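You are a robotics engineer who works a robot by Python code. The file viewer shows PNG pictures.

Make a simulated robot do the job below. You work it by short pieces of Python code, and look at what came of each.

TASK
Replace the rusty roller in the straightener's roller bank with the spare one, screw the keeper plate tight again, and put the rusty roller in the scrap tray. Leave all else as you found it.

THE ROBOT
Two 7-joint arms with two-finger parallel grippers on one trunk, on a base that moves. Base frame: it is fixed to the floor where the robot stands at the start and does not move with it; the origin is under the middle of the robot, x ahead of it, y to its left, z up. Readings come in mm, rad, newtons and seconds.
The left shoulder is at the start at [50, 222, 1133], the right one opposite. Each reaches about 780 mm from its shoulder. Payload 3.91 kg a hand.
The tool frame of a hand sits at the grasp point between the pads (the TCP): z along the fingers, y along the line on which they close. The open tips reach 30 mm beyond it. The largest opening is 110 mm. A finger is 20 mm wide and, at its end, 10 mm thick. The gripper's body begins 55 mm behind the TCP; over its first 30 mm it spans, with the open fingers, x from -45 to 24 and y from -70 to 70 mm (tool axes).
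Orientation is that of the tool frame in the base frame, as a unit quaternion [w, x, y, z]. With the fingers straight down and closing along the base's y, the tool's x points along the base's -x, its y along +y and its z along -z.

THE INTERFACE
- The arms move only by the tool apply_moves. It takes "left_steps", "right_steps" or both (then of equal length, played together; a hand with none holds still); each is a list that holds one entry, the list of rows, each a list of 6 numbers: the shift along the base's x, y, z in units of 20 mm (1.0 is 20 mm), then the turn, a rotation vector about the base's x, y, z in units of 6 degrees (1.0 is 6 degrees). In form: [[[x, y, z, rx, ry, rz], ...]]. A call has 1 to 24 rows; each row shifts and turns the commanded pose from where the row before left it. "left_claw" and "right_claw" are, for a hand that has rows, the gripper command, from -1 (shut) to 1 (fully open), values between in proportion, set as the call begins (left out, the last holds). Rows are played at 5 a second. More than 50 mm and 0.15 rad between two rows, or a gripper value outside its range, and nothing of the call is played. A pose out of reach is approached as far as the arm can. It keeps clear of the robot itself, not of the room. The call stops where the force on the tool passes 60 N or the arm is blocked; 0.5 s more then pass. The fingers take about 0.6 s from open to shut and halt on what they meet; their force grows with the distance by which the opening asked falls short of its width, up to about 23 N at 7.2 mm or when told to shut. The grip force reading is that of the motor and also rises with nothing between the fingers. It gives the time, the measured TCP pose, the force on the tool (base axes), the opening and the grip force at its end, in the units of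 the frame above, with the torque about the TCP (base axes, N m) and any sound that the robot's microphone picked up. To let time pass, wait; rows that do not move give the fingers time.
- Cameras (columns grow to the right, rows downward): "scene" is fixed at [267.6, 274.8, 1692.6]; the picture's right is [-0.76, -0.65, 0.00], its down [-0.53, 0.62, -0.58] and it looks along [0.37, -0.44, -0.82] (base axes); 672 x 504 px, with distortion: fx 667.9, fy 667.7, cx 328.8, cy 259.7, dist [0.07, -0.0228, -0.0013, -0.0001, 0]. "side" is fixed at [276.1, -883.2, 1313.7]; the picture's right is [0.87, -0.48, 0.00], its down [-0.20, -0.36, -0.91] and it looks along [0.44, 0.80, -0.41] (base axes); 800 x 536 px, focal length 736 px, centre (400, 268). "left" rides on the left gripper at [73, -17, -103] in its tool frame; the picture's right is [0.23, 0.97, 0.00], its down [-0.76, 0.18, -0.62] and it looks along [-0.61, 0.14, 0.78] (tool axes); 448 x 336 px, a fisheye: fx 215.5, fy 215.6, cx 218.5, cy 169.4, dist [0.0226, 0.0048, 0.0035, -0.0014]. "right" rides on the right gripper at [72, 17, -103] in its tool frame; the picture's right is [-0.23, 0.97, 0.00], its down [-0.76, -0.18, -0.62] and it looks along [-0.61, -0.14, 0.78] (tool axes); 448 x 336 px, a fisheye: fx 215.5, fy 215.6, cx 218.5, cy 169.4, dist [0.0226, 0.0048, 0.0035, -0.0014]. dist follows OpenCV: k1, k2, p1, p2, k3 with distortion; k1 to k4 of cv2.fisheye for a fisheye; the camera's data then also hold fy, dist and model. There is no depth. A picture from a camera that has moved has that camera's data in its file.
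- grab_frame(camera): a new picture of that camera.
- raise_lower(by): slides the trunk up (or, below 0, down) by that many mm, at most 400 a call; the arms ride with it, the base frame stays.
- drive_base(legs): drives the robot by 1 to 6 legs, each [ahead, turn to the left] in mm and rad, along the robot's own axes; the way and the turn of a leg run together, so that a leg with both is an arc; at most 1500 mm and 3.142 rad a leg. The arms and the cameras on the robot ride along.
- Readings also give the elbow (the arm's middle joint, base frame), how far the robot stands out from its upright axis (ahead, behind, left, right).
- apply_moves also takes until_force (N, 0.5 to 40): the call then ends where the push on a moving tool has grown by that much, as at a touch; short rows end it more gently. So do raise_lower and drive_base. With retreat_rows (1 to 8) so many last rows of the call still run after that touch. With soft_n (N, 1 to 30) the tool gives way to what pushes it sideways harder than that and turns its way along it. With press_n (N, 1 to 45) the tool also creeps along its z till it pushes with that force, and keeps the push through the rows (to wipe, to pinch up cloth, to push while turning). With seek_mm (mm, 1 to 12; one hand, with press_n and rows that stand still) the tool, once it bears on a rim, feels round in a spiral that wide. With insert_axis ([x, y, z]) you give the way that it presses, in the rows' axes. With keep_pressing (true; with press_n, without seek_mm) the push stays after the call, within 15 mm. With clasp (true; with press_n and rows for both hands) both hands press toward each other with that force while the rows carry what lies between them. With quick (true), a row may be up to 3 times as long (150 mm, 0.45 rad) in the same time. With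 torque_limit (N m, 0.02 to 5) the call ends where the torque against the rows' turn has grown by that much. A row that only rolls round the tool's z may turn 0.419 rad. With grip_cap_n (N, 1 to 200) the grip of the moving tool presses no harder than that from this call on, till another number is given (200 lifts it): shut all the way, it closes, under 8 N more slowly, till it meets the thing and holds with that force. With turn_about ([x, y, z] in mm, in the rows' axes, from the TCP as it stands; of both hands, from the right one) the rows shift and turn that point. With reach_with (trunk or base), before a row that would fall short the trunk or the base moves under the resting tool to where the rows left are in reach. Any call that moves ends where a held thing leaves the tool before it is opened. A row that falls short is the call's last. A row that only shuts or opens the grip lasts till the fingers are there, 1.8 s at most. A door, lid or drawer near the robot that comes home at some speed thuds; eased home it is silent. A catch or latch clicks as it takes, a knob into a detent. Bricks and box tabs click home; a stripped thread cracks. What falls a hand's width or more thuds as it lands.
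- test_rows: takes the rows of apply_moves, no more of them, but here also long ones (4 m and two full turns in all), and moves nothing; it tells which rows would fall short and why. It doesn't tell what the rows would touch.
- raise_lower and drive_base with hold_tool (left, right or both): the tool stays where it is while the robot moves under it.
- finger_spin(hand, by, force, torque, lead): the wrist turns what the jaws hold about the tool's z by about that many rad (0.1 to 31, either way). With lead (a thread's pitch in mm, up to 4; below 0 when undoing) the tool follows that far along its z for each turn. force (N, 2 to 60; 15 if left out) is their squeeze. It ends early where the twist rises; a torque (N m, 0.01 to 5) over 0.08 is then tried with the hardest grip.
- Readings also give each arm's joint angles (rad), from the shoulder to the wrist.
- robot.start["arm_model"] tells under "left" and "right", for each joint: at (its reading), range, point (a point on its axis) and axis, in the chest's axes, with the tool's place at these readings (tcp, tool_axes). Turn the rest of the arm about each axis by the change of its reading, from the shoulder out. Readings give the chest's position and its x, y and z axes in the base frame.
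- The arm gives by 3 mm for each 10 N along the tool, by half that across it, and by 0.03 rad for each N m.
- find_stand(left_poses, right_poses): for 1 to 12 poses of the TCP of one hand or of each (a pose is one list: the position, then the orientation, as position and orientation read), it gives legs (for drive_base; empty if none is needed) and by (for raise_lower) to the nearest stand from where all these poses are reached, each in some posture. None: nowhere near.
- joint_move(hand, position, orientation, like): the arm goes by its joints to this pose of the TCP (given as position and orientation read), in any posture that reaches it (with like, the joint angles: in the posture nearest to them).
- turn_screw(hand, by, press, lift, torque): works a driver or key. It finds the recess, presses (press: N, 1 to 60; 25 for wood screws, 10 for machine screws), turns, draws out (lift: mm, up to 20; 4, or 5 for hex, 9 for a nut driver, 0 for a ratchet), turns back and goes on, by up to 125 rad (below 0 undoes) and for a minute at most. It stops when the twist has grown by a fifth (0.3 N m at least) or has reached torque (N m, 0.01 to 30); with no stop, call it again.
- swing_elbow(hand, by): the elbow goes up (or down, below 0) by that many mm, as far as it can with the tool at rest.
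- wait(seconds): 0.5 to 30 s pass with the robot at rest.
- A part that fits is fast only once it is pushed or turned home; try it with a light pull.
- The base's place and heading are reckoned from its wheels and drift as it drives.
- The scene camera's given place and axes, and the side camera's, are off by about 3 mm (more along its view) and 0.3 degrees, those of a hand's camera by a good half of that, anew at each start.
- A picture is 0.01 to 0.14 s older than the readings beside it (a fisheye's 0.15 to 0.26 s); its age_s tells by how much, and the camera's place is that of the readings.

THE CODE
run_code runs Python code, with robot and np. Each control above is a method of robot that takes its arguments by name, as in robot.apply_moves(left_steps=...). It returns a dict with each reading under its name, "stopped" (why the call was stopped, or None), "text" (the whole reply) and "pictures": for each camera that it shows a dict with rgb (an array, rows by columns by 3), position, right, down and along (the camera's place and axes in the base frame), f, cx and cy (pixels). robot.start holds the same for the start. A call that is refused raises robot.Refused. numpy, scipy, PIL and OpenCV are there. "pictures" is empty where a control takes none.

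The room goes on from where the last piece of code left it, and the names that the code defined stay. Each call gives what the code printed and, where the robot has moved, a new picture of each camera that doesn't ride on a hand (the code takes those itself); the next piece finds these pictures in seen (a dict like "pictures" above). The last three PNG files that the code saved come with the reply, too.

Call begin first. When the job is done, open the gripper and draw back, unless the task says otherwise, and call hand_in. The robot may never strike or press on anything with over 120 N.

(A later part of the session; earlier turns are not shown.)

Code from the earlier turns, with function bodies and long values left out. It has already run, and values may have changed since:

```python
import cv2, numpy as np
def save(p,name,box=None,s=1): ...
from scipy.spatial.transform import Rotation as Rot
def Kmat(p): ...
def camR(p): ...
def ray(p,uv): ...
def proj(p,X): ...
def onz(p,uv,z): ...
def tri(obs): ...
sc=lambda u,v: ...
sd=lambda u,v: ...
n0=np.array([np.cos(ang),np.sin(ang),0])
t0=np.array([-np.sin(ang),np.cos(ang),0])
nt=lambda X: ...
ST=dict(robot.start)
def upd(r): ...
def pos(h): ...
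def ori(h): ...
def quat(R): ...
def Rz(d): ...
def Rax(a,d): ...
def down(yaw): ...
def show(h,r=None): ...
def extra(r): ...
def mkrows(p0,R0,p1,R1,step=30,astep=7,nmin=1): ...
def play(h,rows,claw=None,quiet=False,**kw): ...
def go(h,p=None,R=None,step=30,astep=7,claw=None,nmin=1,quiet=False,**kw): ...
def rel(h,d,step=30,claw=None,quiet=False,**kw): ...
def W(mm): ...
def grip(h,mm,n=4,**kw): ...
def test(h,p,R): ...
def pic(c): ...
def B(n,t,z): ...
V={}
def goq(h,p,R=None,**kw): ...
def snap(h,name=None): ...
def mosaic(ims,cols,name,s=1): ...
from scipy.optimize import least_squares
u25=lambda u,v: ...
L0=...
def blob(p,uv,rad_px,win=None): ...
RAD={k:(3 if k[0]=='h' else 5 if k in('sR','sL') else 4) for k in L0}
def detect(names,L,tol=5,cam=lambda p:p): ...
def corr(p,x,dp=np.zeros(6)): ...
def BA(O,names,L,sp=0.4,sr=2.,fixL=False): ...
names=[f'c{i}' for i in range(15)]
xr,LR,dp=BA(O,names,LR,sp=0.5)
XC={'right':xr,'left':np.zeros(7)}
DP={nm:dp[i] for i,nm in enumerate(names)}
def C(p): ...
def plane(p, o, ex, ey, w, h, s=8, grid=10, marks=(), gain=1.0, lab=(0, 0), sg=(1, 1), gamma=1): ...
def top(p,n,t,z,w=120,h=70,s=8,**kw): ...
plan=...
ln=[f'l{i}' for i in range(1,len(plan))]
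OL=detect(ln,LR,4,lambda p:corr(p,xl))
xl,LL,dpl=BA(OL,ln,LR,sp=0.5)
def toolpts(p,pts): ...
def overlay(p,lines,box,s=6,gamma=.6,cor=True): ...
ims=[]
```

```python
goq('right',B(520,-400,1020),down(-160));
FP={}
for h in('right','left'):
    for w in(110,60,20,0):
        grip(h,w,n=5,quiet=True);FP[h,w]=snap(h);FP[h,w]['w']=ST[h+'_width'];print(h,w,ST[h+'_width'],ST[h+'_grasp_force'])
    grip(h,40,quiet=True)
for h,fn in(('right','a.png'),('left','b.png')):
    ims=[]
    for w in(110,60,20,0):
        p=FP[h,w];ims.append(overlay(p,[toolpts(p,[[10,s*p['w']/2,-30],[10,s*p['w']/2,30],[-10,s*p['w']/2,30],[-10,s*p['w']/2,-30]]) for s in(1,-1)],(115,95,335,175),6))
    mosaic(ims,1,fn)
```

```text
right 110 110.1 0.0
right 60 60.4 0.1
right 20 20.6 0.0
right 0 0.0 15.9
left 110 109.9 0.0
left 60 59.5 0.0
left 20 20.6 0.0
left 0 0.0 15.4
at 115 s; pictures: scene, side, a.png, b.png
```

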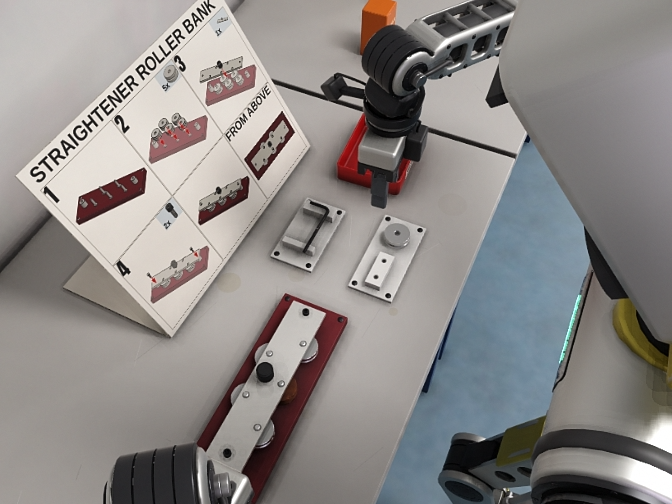

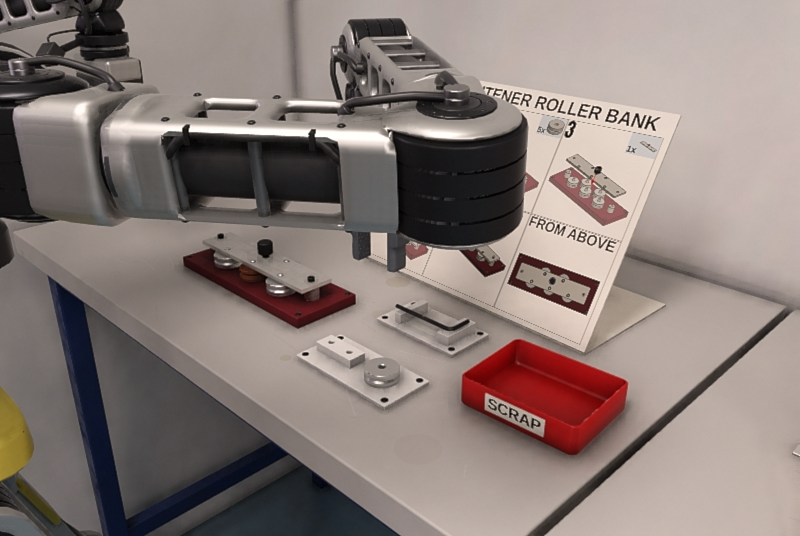

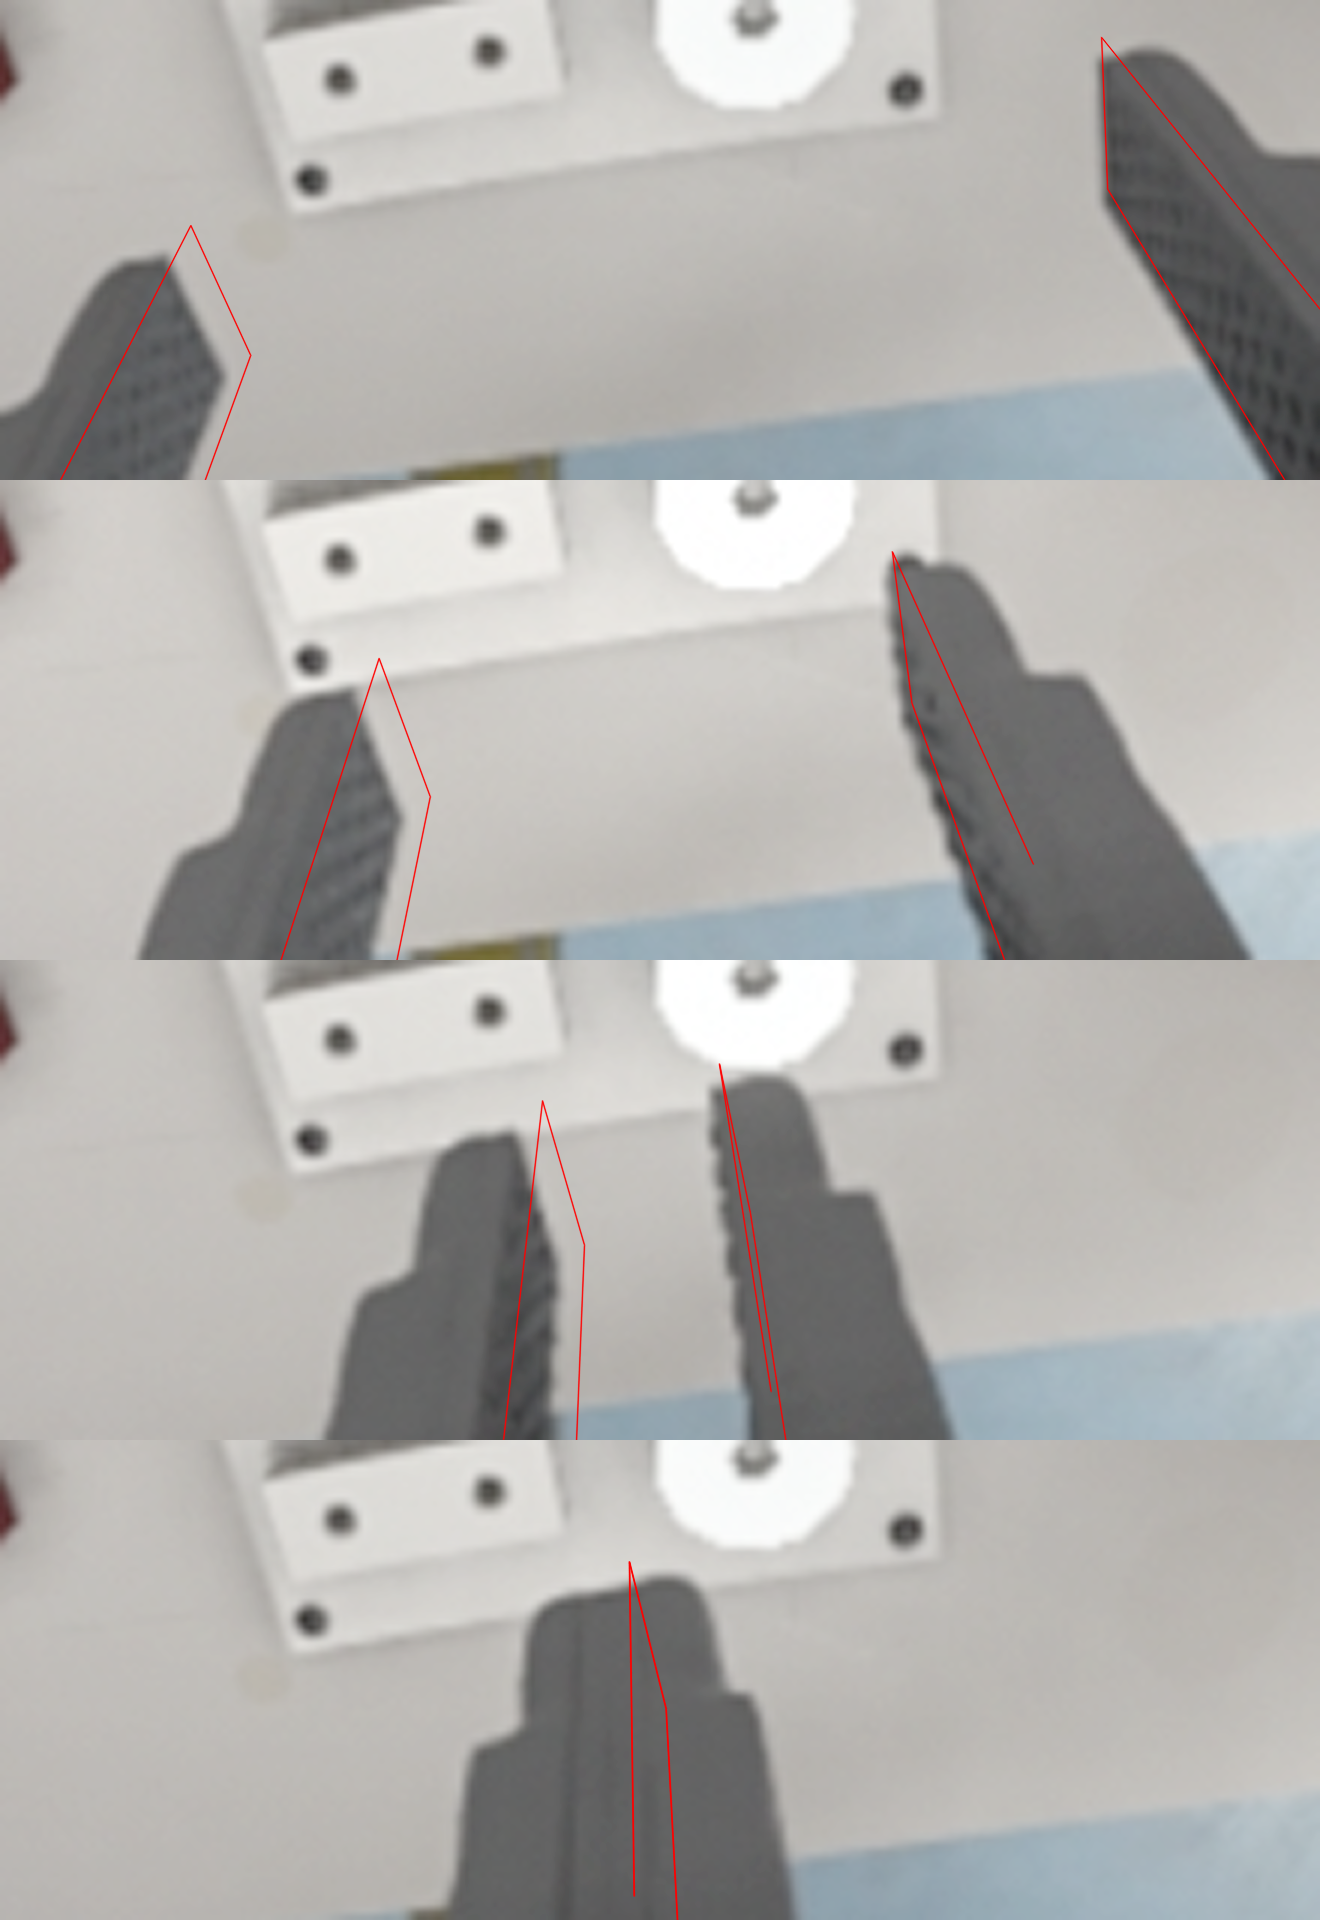

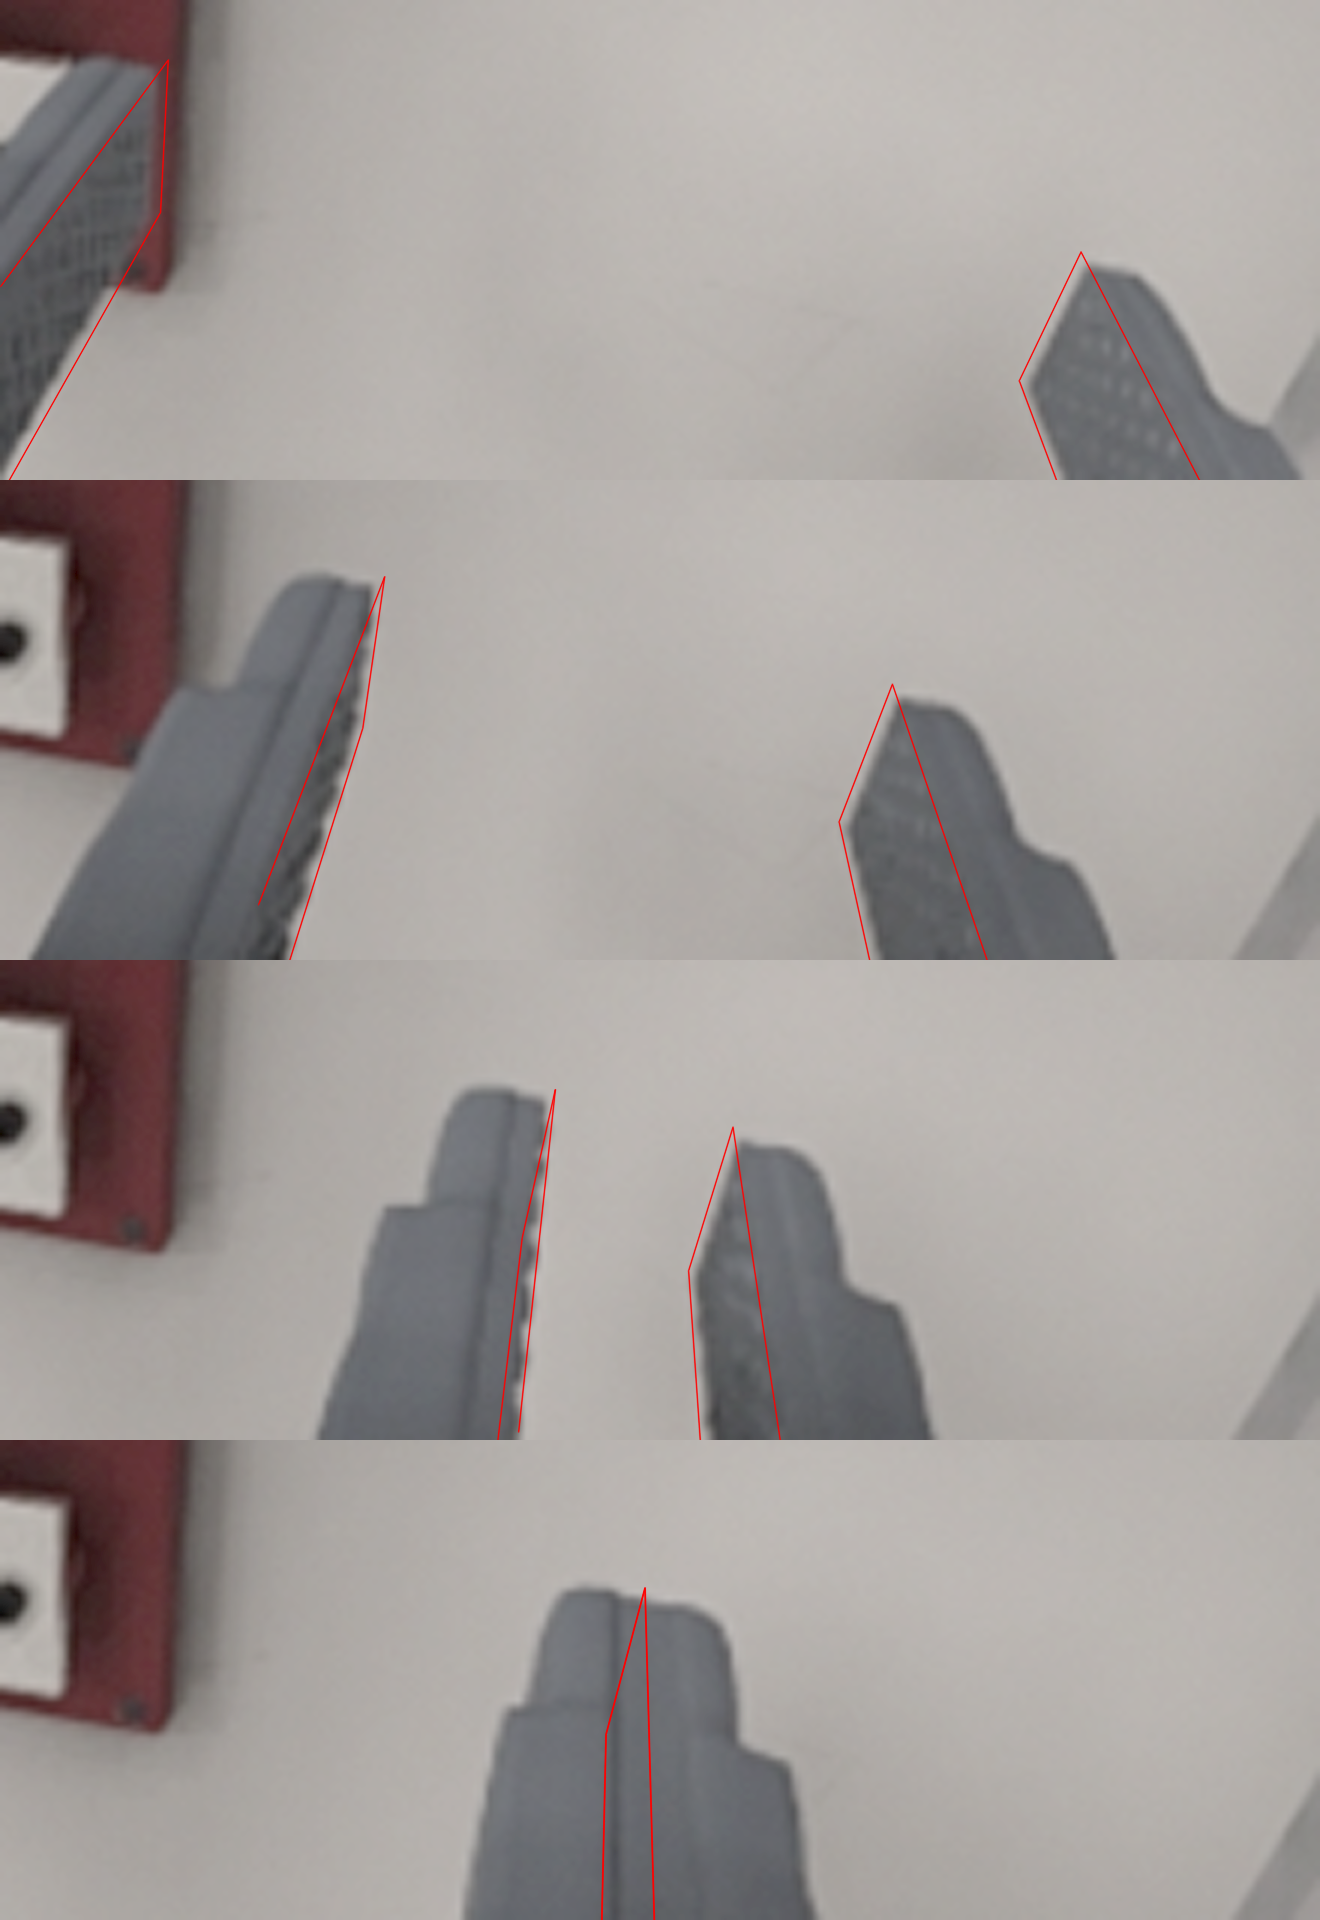

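```python
for h,nms in(('right',names),('left',ln)):
    rows=[]
    for p in [V[k] for k in nms]+[FP[h,110],FP[h,0]]:
        c=p['R'].T@(p['position']-p['tcp']);Rr=p['R'].T@camR(p)
        rows.append(np.r_[c,Rot.from_matrix(Rr).as_rotvec()*1000])
    rows=np.array(rows);print(h,rows.mean(0),rows.std(0));
    d=rows-rows.mean(0)
    for i,k in enumerate(nms): print(k,d[i],V[k]['R'].T@DP[k][:3],V[k]['R'].T@DP[k][3:])
    print(d[-2:])
```

```text
right [  72.71   16.59 -103.41 -479.02 -603.   1722.97] [1.07 1.19 1.02 1.73 1.53 1.93]
c0 [ 0.23  0.22 -0.68 -0.27  0.99 -1.29] [0.77 0.78 0.33] [-0.78  1.12  1.02]
c1 [ 1.24  1.13  0.8  -0.11 -0.55 -0.17] [-0.11 -0.44 -0.2 ] [ 0.65  0.24 -1.26]
c2 [ 0.23 -0.12  0.66 -0.65 -2.44  0.42] [ 0.4  -0.02  0.08] [-0.05  0.27  0.49]
c3 [ 0.76 -0.42 -0.84 -0.93 -1.19 -4.49] [0.11 0.14 0.59] [-1.05  0.13  1.39]
c4 [-0.08 -0.23 -0.49  3.03 -2.03 -0.11] [-0.13  0.5   0.49] [-1.39 -0.55  0.66]
c5 [-0.09 -0.9   0.41  3.79 -1.08  1.29] [-0.13  0.23 -0.17] [-0.35 -0.3  -0.01]
c6 [-1.96  0.93  2.23  0.39  1.73 -1.25] [-0.49 -0.62 -1.25] [ 1.7  -1.29  0.55]
c7 [-1.6   1.    1.45 -1.69 -0.56  0.58] [ 0.19 -0.55 -0.15] [1.61 0.52 0.26]
c8 [-1.16  0.92 -0.54 -0.11  0.42  0.04] [-0.31 -0.35 -0.1 ] [ 0.22 -0.07 -1.25]
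c9 [ 0.29 -1.24 -0.3   1.09  0.35  1.5 ] [-0.31  0.94  0.16] [-1.44 -0.38 -1.88]
c10 [ 1.25  0.3   0.73 -1.99  3.27  1.32] [-0.06 -0.34 -0.22] [ 0.64 -0.35  0.35]
c11 [ 1.53 -0.43 -0.31  1.73  2.41  0.54] [-0.7  0.7 -0. ] [-0.95 -0.68 -0.66]
c12 [ 0.91  2.35 -0.01 -2.01 -0.14  3.03] [ 0.42 -0.73  0.11] [ 0.56  0.37 -0.  ]
c13 [1.27 1.52 0.35 1.24 1.66 3.26] [-0.24 -0.15 -0.12] [ 0.15 -0.23 -0.  ]
c14 [-0.48 -0.95  0.19 -3.05 -1.16  0.5 ] [0.39 0.16 0.11] [-0.17  0.45 -0.01]
[[-1.16 -2.04 -1.83 -0.26 -0.88 -2.59]
 [-1.16 -2.04 -1.83 -0.21 -0.81 -2.57]]
left [  72.61  -17.1  -103.45 -567.33 -451.27 1286.88] [0.86 0.51 0.63 2.08 2.42 1.25]
l1 [ 0.21 -0.15  0.23 -2.1   1.1   1.21] [-0.5  -0.56 -0.13] [ 0.48 -0.4   0.01]
l2 [-1.62 -0.54  0.39  1.02  0.74 -1.06] [0.35 0.73 0.05] [-0.55  0.25 -0.01]
l3 [ 0.65 -0.76  1.11 -3.52 -6.79 -0.  ] [-0.05  0.45 -0.06] [-0.4  -0.04 -0.01]
l4 [ 1.1  -0.6  -0.71 -0.39  2.11  0.4 ] [-0.09 -0.   -0.2 ] [-0.39  0.02 -0.19]
l5 [ 1.72  0.25  0.58 -1.77  2.07  2.23] [-0.73  0.11 -0.06] [-0.32 -0.6  -0.58]
l6 [-0.73  0.92 -0.96 -1.47  0.69 -0.72] [ 0.48 -0.43  0.16] [ 0.22  0.47 -0.04]
l7 [ 0.54 -0.04 -0.37  0.94  2.49  0.35] [ 0.03 -0.48 -0.32] [1.03 0.02 0.63]
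l8 [-0.57 -0.61 -1.05  3.79  1.34 -1.94] [-0.11  0.52 -0.01] [-1.17 -0.01  0.32]
l9 [-0.28  0.42 -0.13 -0.08 -0.49  1.96] [ 0.26 -0.11  0.56] [ 0.14  0.19 -0.22]
l10 [-0.46  0.25  0.17 -1.25 -0.11 -1.56] [ 0.16 -0.13  0.06] [0.46 0.21 0.19]
[[-0.28  0.42  0.37  2.41 -1.57 -0.44]
 [-0.28  0.42  0.37  2.41 -1.57 -0.44]]
at 115 s; pictures: none, as the robot has not moved
```

```python
def mount(r,d,a):
    R=np.array([r,d,a]).T;u,s,vt=np.linalg.svd(R);return u@vt
MT={'right':(np.array([72.6,16.9,-103.4]),Rot.from_rotvec(np.array([-479.02,-603.,1722.97])/1000).as_matrix()),
    'left':(np.array([72.6,-16.9,-103.4]),Rot.from_rotvec(np.array([-567.33,-451.27,1286.88])/1000).as_matrix())}
print(MT['right'][1].round(4).tolist(),MT['left'][1].round(4).tolist())
def fixp(p):
    c,Rr=MT[p['hand']]
    p.setdefault('tcp_read',p['tcp']);p.setdefault('R_read',p['R'])
    p['R']=camR(p)@Rr.T;p['tcp']=p['position']-p['R']@c;return p
for p in list(V.values())+list(FP.values()): fixp(p)
def snap(h,name=None):
    upd(robot.wait(seconds=0.5))
    p=robot.grab_frame(camera=h)['pictures'][h];p['tcp']=pos(h);p['R']=ori(h);p['hand']=h;p['w']=ST[h+'_width'];fixp(p)
    if name: V[name]=p
    return p
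def totool(p,X): return (np.array(X)-p['tcp'])@p['R']
def ontool(p,uv,axis,val):
    o,d=ray(C(p),uv);o=totool(p,o);d=d@p['R'];return o+d*(val-o[axis])/d[axis]
f6=lambda u,v,k:(115+(u+.5)/6-.5,95+(v-480*k+.5)/6-.5)
corners={'right':[(110,0,[(167,257),(224,378),(1099,58),(1105,207)]),(60,1,[(353,690),(403,820),None,None]),(20,2,[(516,1131),(557,1265),(710,1087),None])],
'left':[(110,0,[(160,68),(150,222),(1088,265),(1029,386)]),(60,1,[(373,586),None,(901,699),(848,830)]),(20,2,[(546,1100),None,(741,1141),(696,1279)])]}
for h in corners:
    for w,k,cs in corners[h]:
        p=FP[h,w];print(h,p['w']/2,[ontool(p,f6(*c,k),2,30).round(2).tolist() if c else None for c in cs])
```

```text
[[-0.2267, -0.7613, -0.6075], [0.974, -0.1773, -0.1413], [-0.0002, -0.6237, 0.7817]] [[0.2274, -0.7611, -0.6075], [0.9738, 0.1783, 0.1411], [0.0009, -0.6237, 0.7817]]
right 55.05 [[8.81, -56.46, 30.0], [-10.06, -56.64, 30.0], [9.32, 56.47, 30.0], [-10.35, 56.47, 30.0]]
right 30.2 [[8.81, -31.45, 30.0], [-10.2, -31.54, 30.0], None, None]
right 10.3 [[8.96, -11.39, 30.0], [-9.77, -11.45, 30.0], [9.33, 11.27, 30.0], None]
left 54.95 [[8.93, -55.73, 30.0], [-11.56, -56.11, 30.0], [8.49, 57.15, 30.0], [-10.57, 57.13, 30.0]]
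left 29.75 [[8.66, -30.72, 30.0], None, [8.39, 31.8, 30.0], [-10.98, 31.65, 30.0]]
left 10.3 [[8.52, -10.84, 30.0], None, [8.53, 11.97, 30.0], [-10.99, 11.8, 30.0]]
at 115 s; pictures: none, as the robot has not moved
```

```python
XC['right']=xr+np.array([0,0,.8,0,0,0,0]);XC['left']=xl+np.array([0,-.5,1.5,0,0,0,0])
LM={k:v-np.array([0,0,.8]) for k,v in LR.items()}
LM['sL']=LM['sL']+0.1*n0-0.2*t0
LM.pop('k1')
def localize(p,use=None,verbose=True):
    h=p['hand'];q=corr(p,XC[h]);ob=[]
    for k,X in LM.items():
        if use is not None and k not in use: continue
        d=np.linalg.norm(X-q['position'])
        if d>300: continue
        b=blob(q,proj(q,X)[0],RAD[k]*q['f']/d)
        if b and b[0]<4.5: ob.append((k,b[1]))
    dp=np.zeros(6);rms=0
    if ob:
        X=np.array([LM[k] for k,_ in ob]);U=np.array([u for _,u in ob])
        f=lambda v:np.r_[((proj(corr(p,XC[h],v),X)-U)/.2).ravel(),v[:3]/.7,v[3:]/1.5]
        s=least_squares(f,dp,loss='soft_l1',f_scale=2);dp=s.x;rms=np.sqrt((f(dp)[:-6]**2).mean())*.2
    q=corr(p,XC[h],dp);q['tcp']=p['tcp']+dp[:3];q['R']=Rot.from_rotvec(dp[3:]/1000).as_matrix()@p['R'];q.pop('hand');q['h']=h
    if verbose: print('  loc',[k for k,_ in ob],'rms %.2f'%rms,'tcp',nt(q['tcp']),'cam',nt(p['tcp']),'read',nt(p['tcp_read']),'z',np.round(nt(q['R'][:,2]),3).tolist(),'yaw %.2f'%np.degrees(np.arctan2(-q['R'][0,1],q['R'][1,1])))
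    return q
def look(h,name=None,**kw):
    q=localize(snap(h),**kw)
    if name: Q[name]=q
    return q
Q={}
def fix(h,q,p,R=None,step=10,**kw):
    return play(h,mkrows(q['tcp'],q['R'],p,q['R'] if R is None else R,step),quiet=True,**kw)
goq('right',B(614.2,-360,960),down(-74),claw=W(26))
q=look('right')
for z in(935,920,920):
    fix('right',q,B(614.2,-360,z),down(-74));q=look('right')
save(q,'a.png',(120,20,330,200),5)
save(top(q,620,-375,882.2,120,70,8),'b.png')
```

```text
loc ['s2', 's4', 'h1', 'h2', 'k2', 'k4'] rms 0.07 tcp [ 613.68 -358.6   959.95] cam [ 613.29 -358.2   960.25] read [ 613.14 -357.38  958.2 ] z [-0.006, 0.001, -1.0] yaw -74.04
  loc ['s1', 's2', 's4', 'h1', 'h2', 'k2', 'k4'] rms 0.14 tcp [ 613.58 -361.    935.32] cam [ 613.96 -360.23  936.29] read [ 614.42 -360.87  935.2 ] z [0.003, 0.005, -1.0] yaw -74.09
  loc ['s2', 's4', 'h1', 'h2', 'k2', 'k4'] rms 0.08 tcp [ 614.5  -358.84  920.1 ] cam [ 614.79 -358.25  920.74] read [ 616.58 -358.79  920.4 ] z [-0.002, -0.003, -1.0] yaw -73.76
  loc ['s2', 's4', 'h1', 'h2', 'k2', 'k4'] rms 0.06 tcp [ 614.85 -359.99  920.24] cam [ 615.63 -360.79  920.48] read [ 614.22 -359.77  920.3 ] z [-0.001, -0.002, -1.0] yaw -73.81
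at 123 s; pictures: scene, side, a.png, b.png
```

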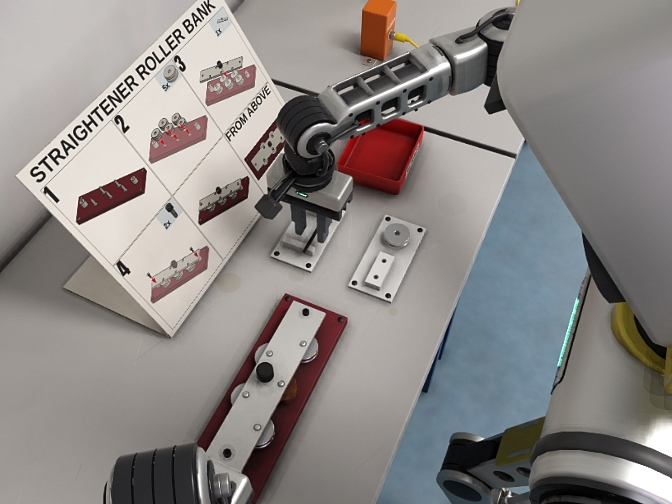

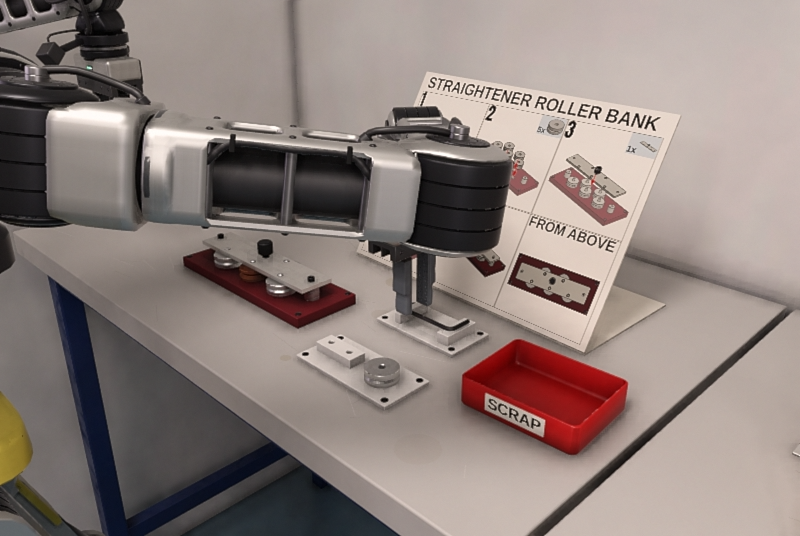

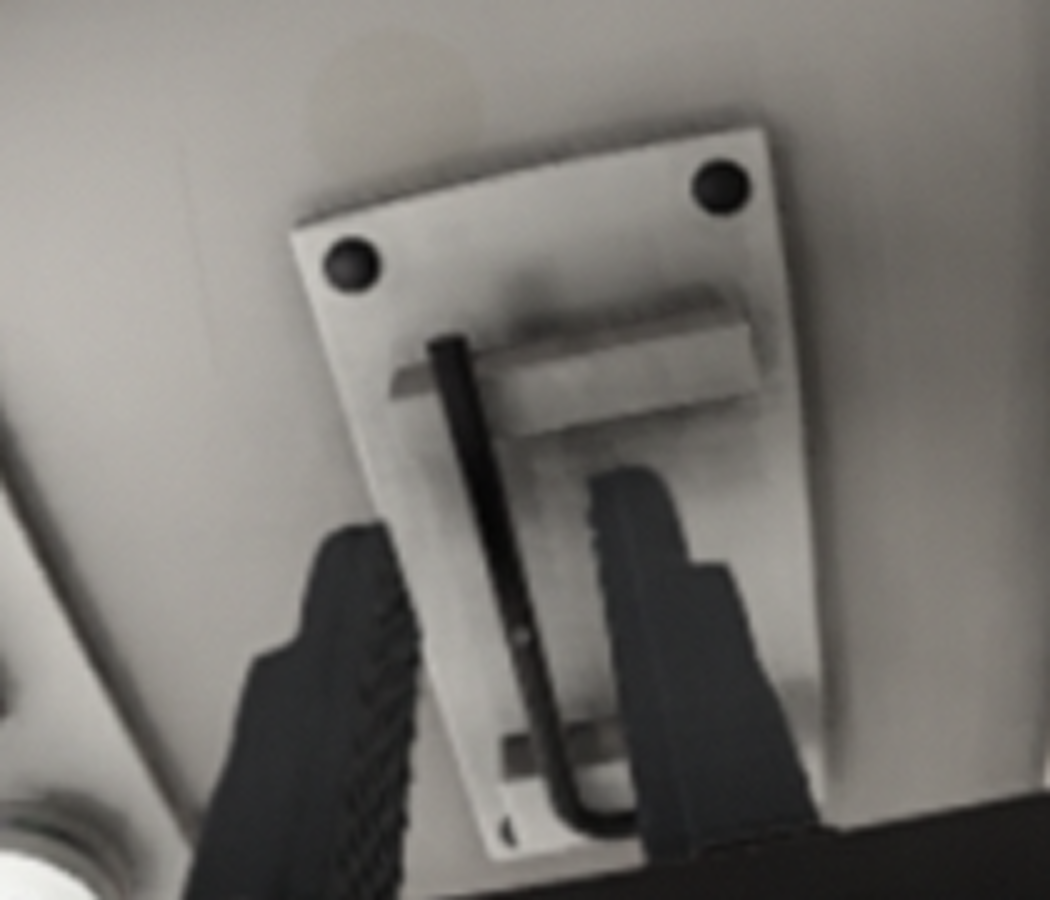

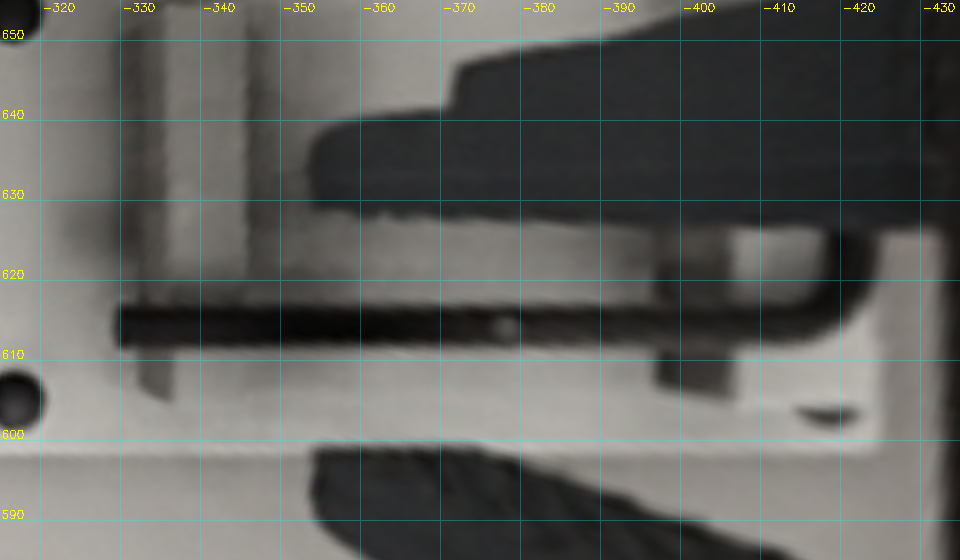

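```python
fix('right',q,B(614.2,-360.5,903),down(-74),step=6);show('right')
q=look('right')
r=rel('right',[0,0,-12],step=1,until_force=3)
q=look('right');print(ST['right_ft_force'])
```

```text
right: p=[ 689.7 -177.9  903.1] z=[-0.002, -0.003, -1.0] yaw=-74.31 F=[0.9, -1.3, -0.2] T=[-0.01, -0.03, -0.04] w=26.0 g=0.1 q=[1.36, 0.766, -1.548, 1.674, -1.735, 1.468, -0.639]
  loc ['s2', 's4', 'h1', 'h2', 'k2', 'k4'] rms 0.05 tcp [ 612.98 -361.02  902.99] cam [ 613.26 -361.    902.95] read [ 613.93 -361.15  903.  ] z [-0.002, -0.0, -1.0] yaw -74.29
   >> right joints allow a turn about the tool's z of: [3.665, -2.269] | stopped in row 10 (right hand): the force on the tool changed by as much as was asked; the commanded pose now lies on the row's line, as far along as the tool got
right: p=[ 690.9 -178.2  897.1] z=[-0.002, -0.003, -1.0] yaw=-74.31 F=[-0.1, -0.3, 0.8] T=[0.0, 0.03, 0.0] w=25.9 g=0.0 q=[1.347, 0.761, -1.553, 1.663, -1.745, 1.454, -0.641] STOPPED: stopped in row 10 (right hand): the force on the tool changed by as much as was asked; the commanded pose now lies on the row's line, as far along as the tool got
  loc ['s2', 's4', 'h1', 'h2', 'k2', 'k4'] rms 0.09 tcp [ 613.5  -360.73  895.92] cam [ 613.21 -360.4   897.19] read [ 615.09 -361.79  897.1 ] z [-0.002, -0.003, -1.0] yaw -74.30
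[0.6, -1.1, -0.2]
at 127 s; pictures: scene, side
```

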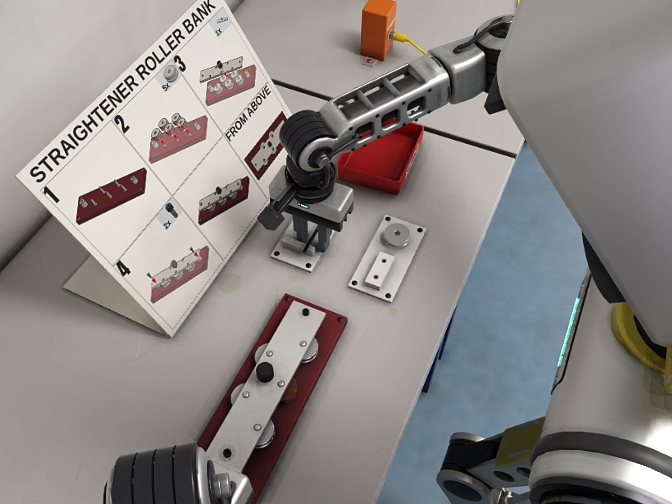

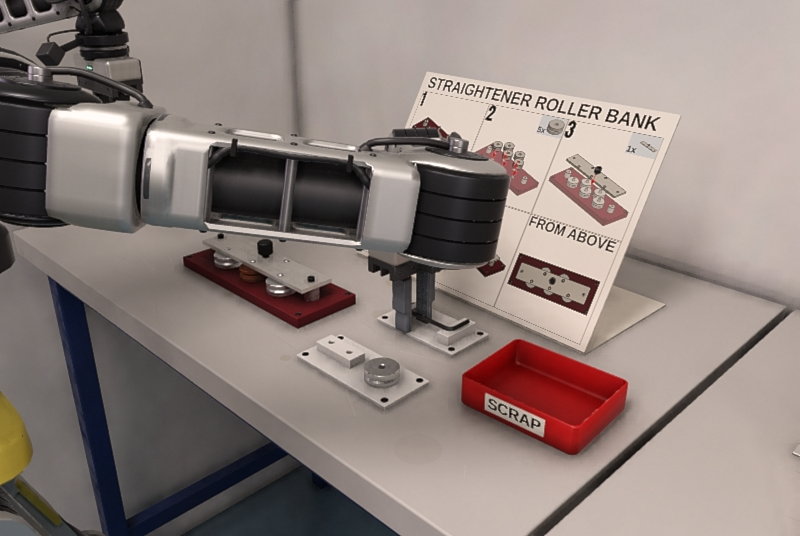

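```python
fix('right',q,B(614.2,-360.3,902),down(-74),step=3)
q=look('right','keypre')
grip('right',10,n=3,quiet=True)
play('right',[[0.]*6]*6,-1,grip_cap_n=200)
q=look('right','keygrip')
mosaic([overlay(Q['keypre'],[],(140,50,310,200),5),overlay(q,[],(140,50,310,200),5)],2,'a.png')
```

```text
loc ['s2', 's4', 'h1', 'h2', 'k2', 'k4'] rms 0.06 tcp [ 614.32 -360.2   901.86] cam [ 613.42 -358.61  901.63] read [ 615.45 -359.09  901.4 ] z [0.005, 0.001, -1.0] yaw -74.27
   >> right joints allow a turn about the tool's z of: [3.665, -2.269]
right: p=[ 690.6 -175.6  901.4] z=[0.006, 0.001, -1.0] yaw=-73.90 F=[-0.4, 0.3, 0.2] T=[-0.01, -0.01, 0.02] w=4.8 g=22.6 q=[1.356, 0.766, -1.546, 1.674, -1.744, 1.459, -0.648]
  loc ['s2', 's4', 'h1', 'h2', 'k2', 'k4'] rms 0.07 tcp [ 614.31 -360.29  901.77] cam [ 613.64 -359.55  902.04] read [ 615.43 -359.18  901.4 ] z [0.005, 0.002, -1.0] yaw -73.78
at 132 s; pictures: scene, side, a.png
```

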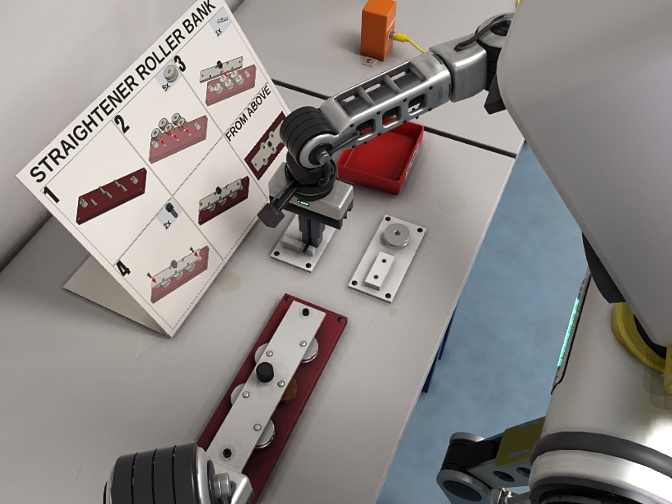

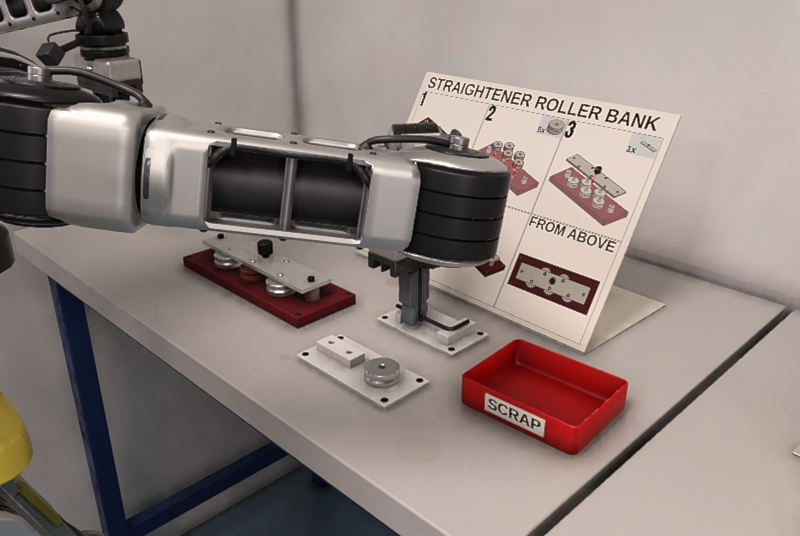

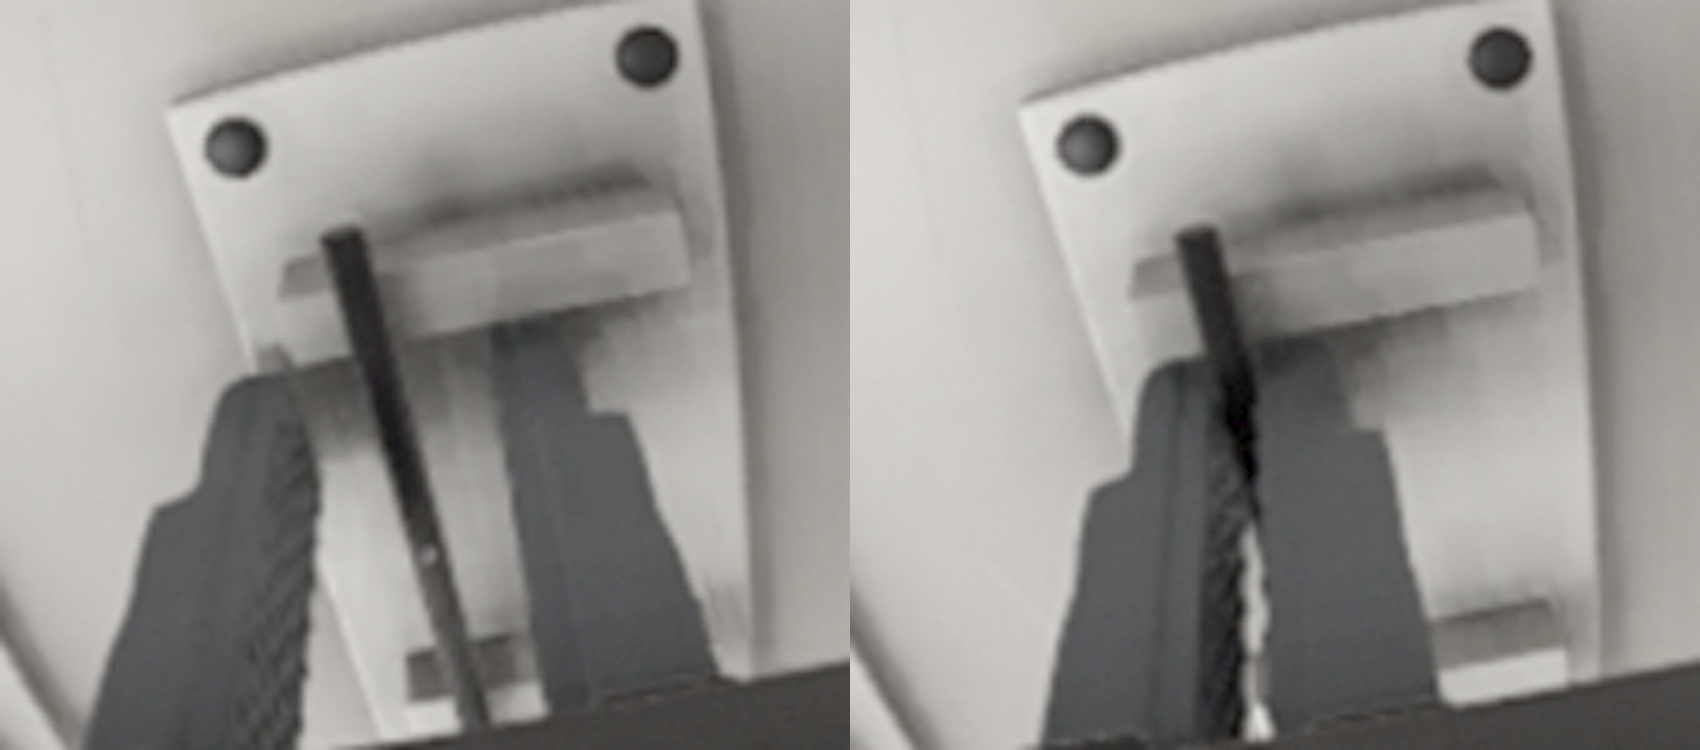

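```python
KEYGRASP=(q['tcp'].copy(),q['R'].copy())
rel('right',[0,0,20],step=5,quiet=True)
s1=pic('side')
goq('right',B(600,-350,1000));show('right')
s2=pic('side');c2=pic('scene')
mosaic([s1['rgb'][270:370,360:500],s2['rgb'][200:300,360:500]],2,'a.png',6)
RLH=Rax(n0,-90)@down(16);print(RLH.T@n0,RLH.T@t0)
rows=mkrows(pos('right'),ori('right'),B(520,-280,1050),down(-164),30,8)+mkrows(B(520,-280,1050),down(-164),B(520,-280,1050),down(-254),30,8)
print(len(rows),robot.test_rows(right_steps=[rows[:24]])['text'])
test('left',B(520,-120,1030),RLH)
```

```text
right: p=[ 672.1 -169.6 1000.1] z=[0.005, 0.004, -1.0] yaw=-73.90 F=[-0.7, -0.3, 0.6] T=[0.0, 0.03, 0.01] w=4.8 g=23.1 q=[1.513, 0.785, -1.445, 1.782, -1.599, 1.658, -0.569]
[-1.  0.  0.] [-0.  0. -1.]
24 every row is in reach
every row is in reach
at 134 s; pictures: scene, side, a.png
```

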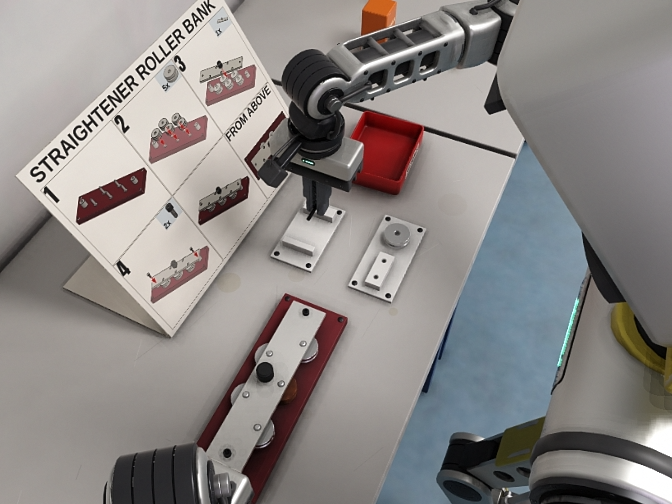

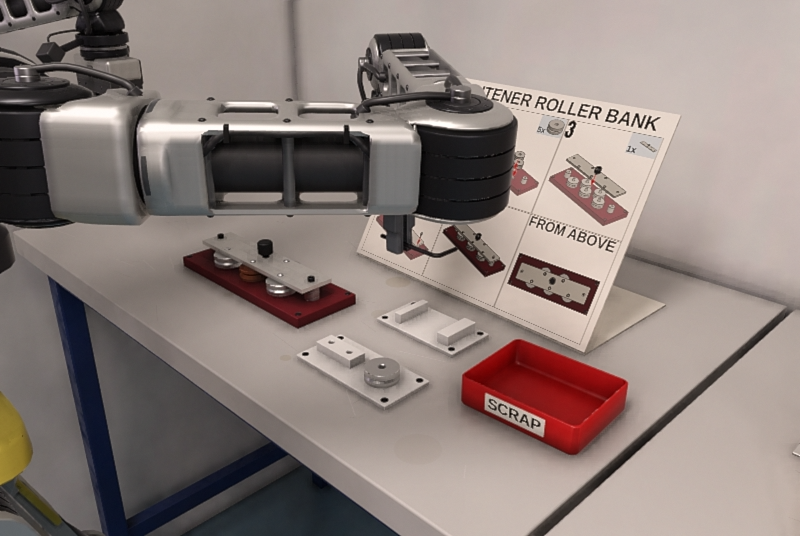

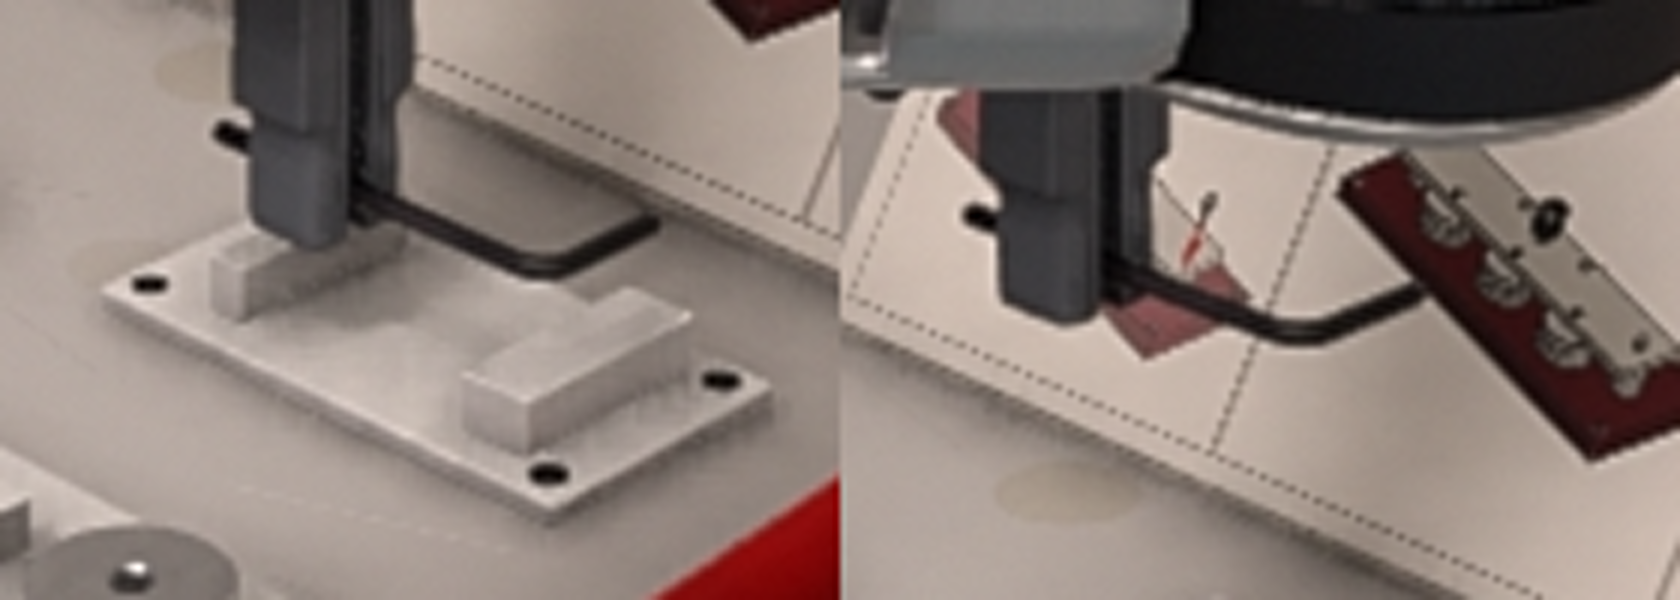

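```python
goq('right',B(520,-280,1050),down(-164),astep=8);goq('right',B(520,-280,1050),down(-254),astep=8);show('right')
goq('left',B(520,-60,1030),RLH,claw=W(30));goq('left',B(520,-150,1030),RLH);show('left')
pl=snap('left');pr=look('right')
def keyR(q): # key centre line in the right hand
    return toolpts(q,[[30.8,0,19.6],[-52,0,19.6],[-58.5,2.7,19.6],[-61.2,9,19.6],[-61.2,34,19.6]])
save(overlay(pl,[keyR(pr)],(60,0,380,220),4),'a.png');save(overlay(pr,[keyR(pr)],(60,0,380,220),4),'b.png')
```

```text
right: p=[ 575.  -127.  1048.2] z=[0.003, 0.0, -1.0] yaw=105.85 F=[-0.6, -0.1, -0.2] T=[0.0, 0.02, 0.01] w=4.8 g=23.0 q=[1.681, 0.682, -1.464, 2.037, -1.419, 1.688, 2.953]
left: p=[ 539.4   -0.7 1029.6] z=[0.276, -0.961, 0.001] yaw=143.00 F=[0.4, 0.0, -0.5] T=[0.0, 0.01, 0.04] w=30.3 g=0.0 q=[0.478, 0.688, -0.717, 1.981, -0.983, 0.78, -2.777]
  loc ['s2', 's4', 'h1', 'h2'] rms 0.06 tcp [ 517.64 -280.32 1049.98] cam [ 518.43 -280.83 1050.01] read [ 517.8  -280.63 1048.3 ] z [0.004, -0.001, -1.0] yaw 106.06
at 145 s; pictures: scene, side, a.png, b.png
```

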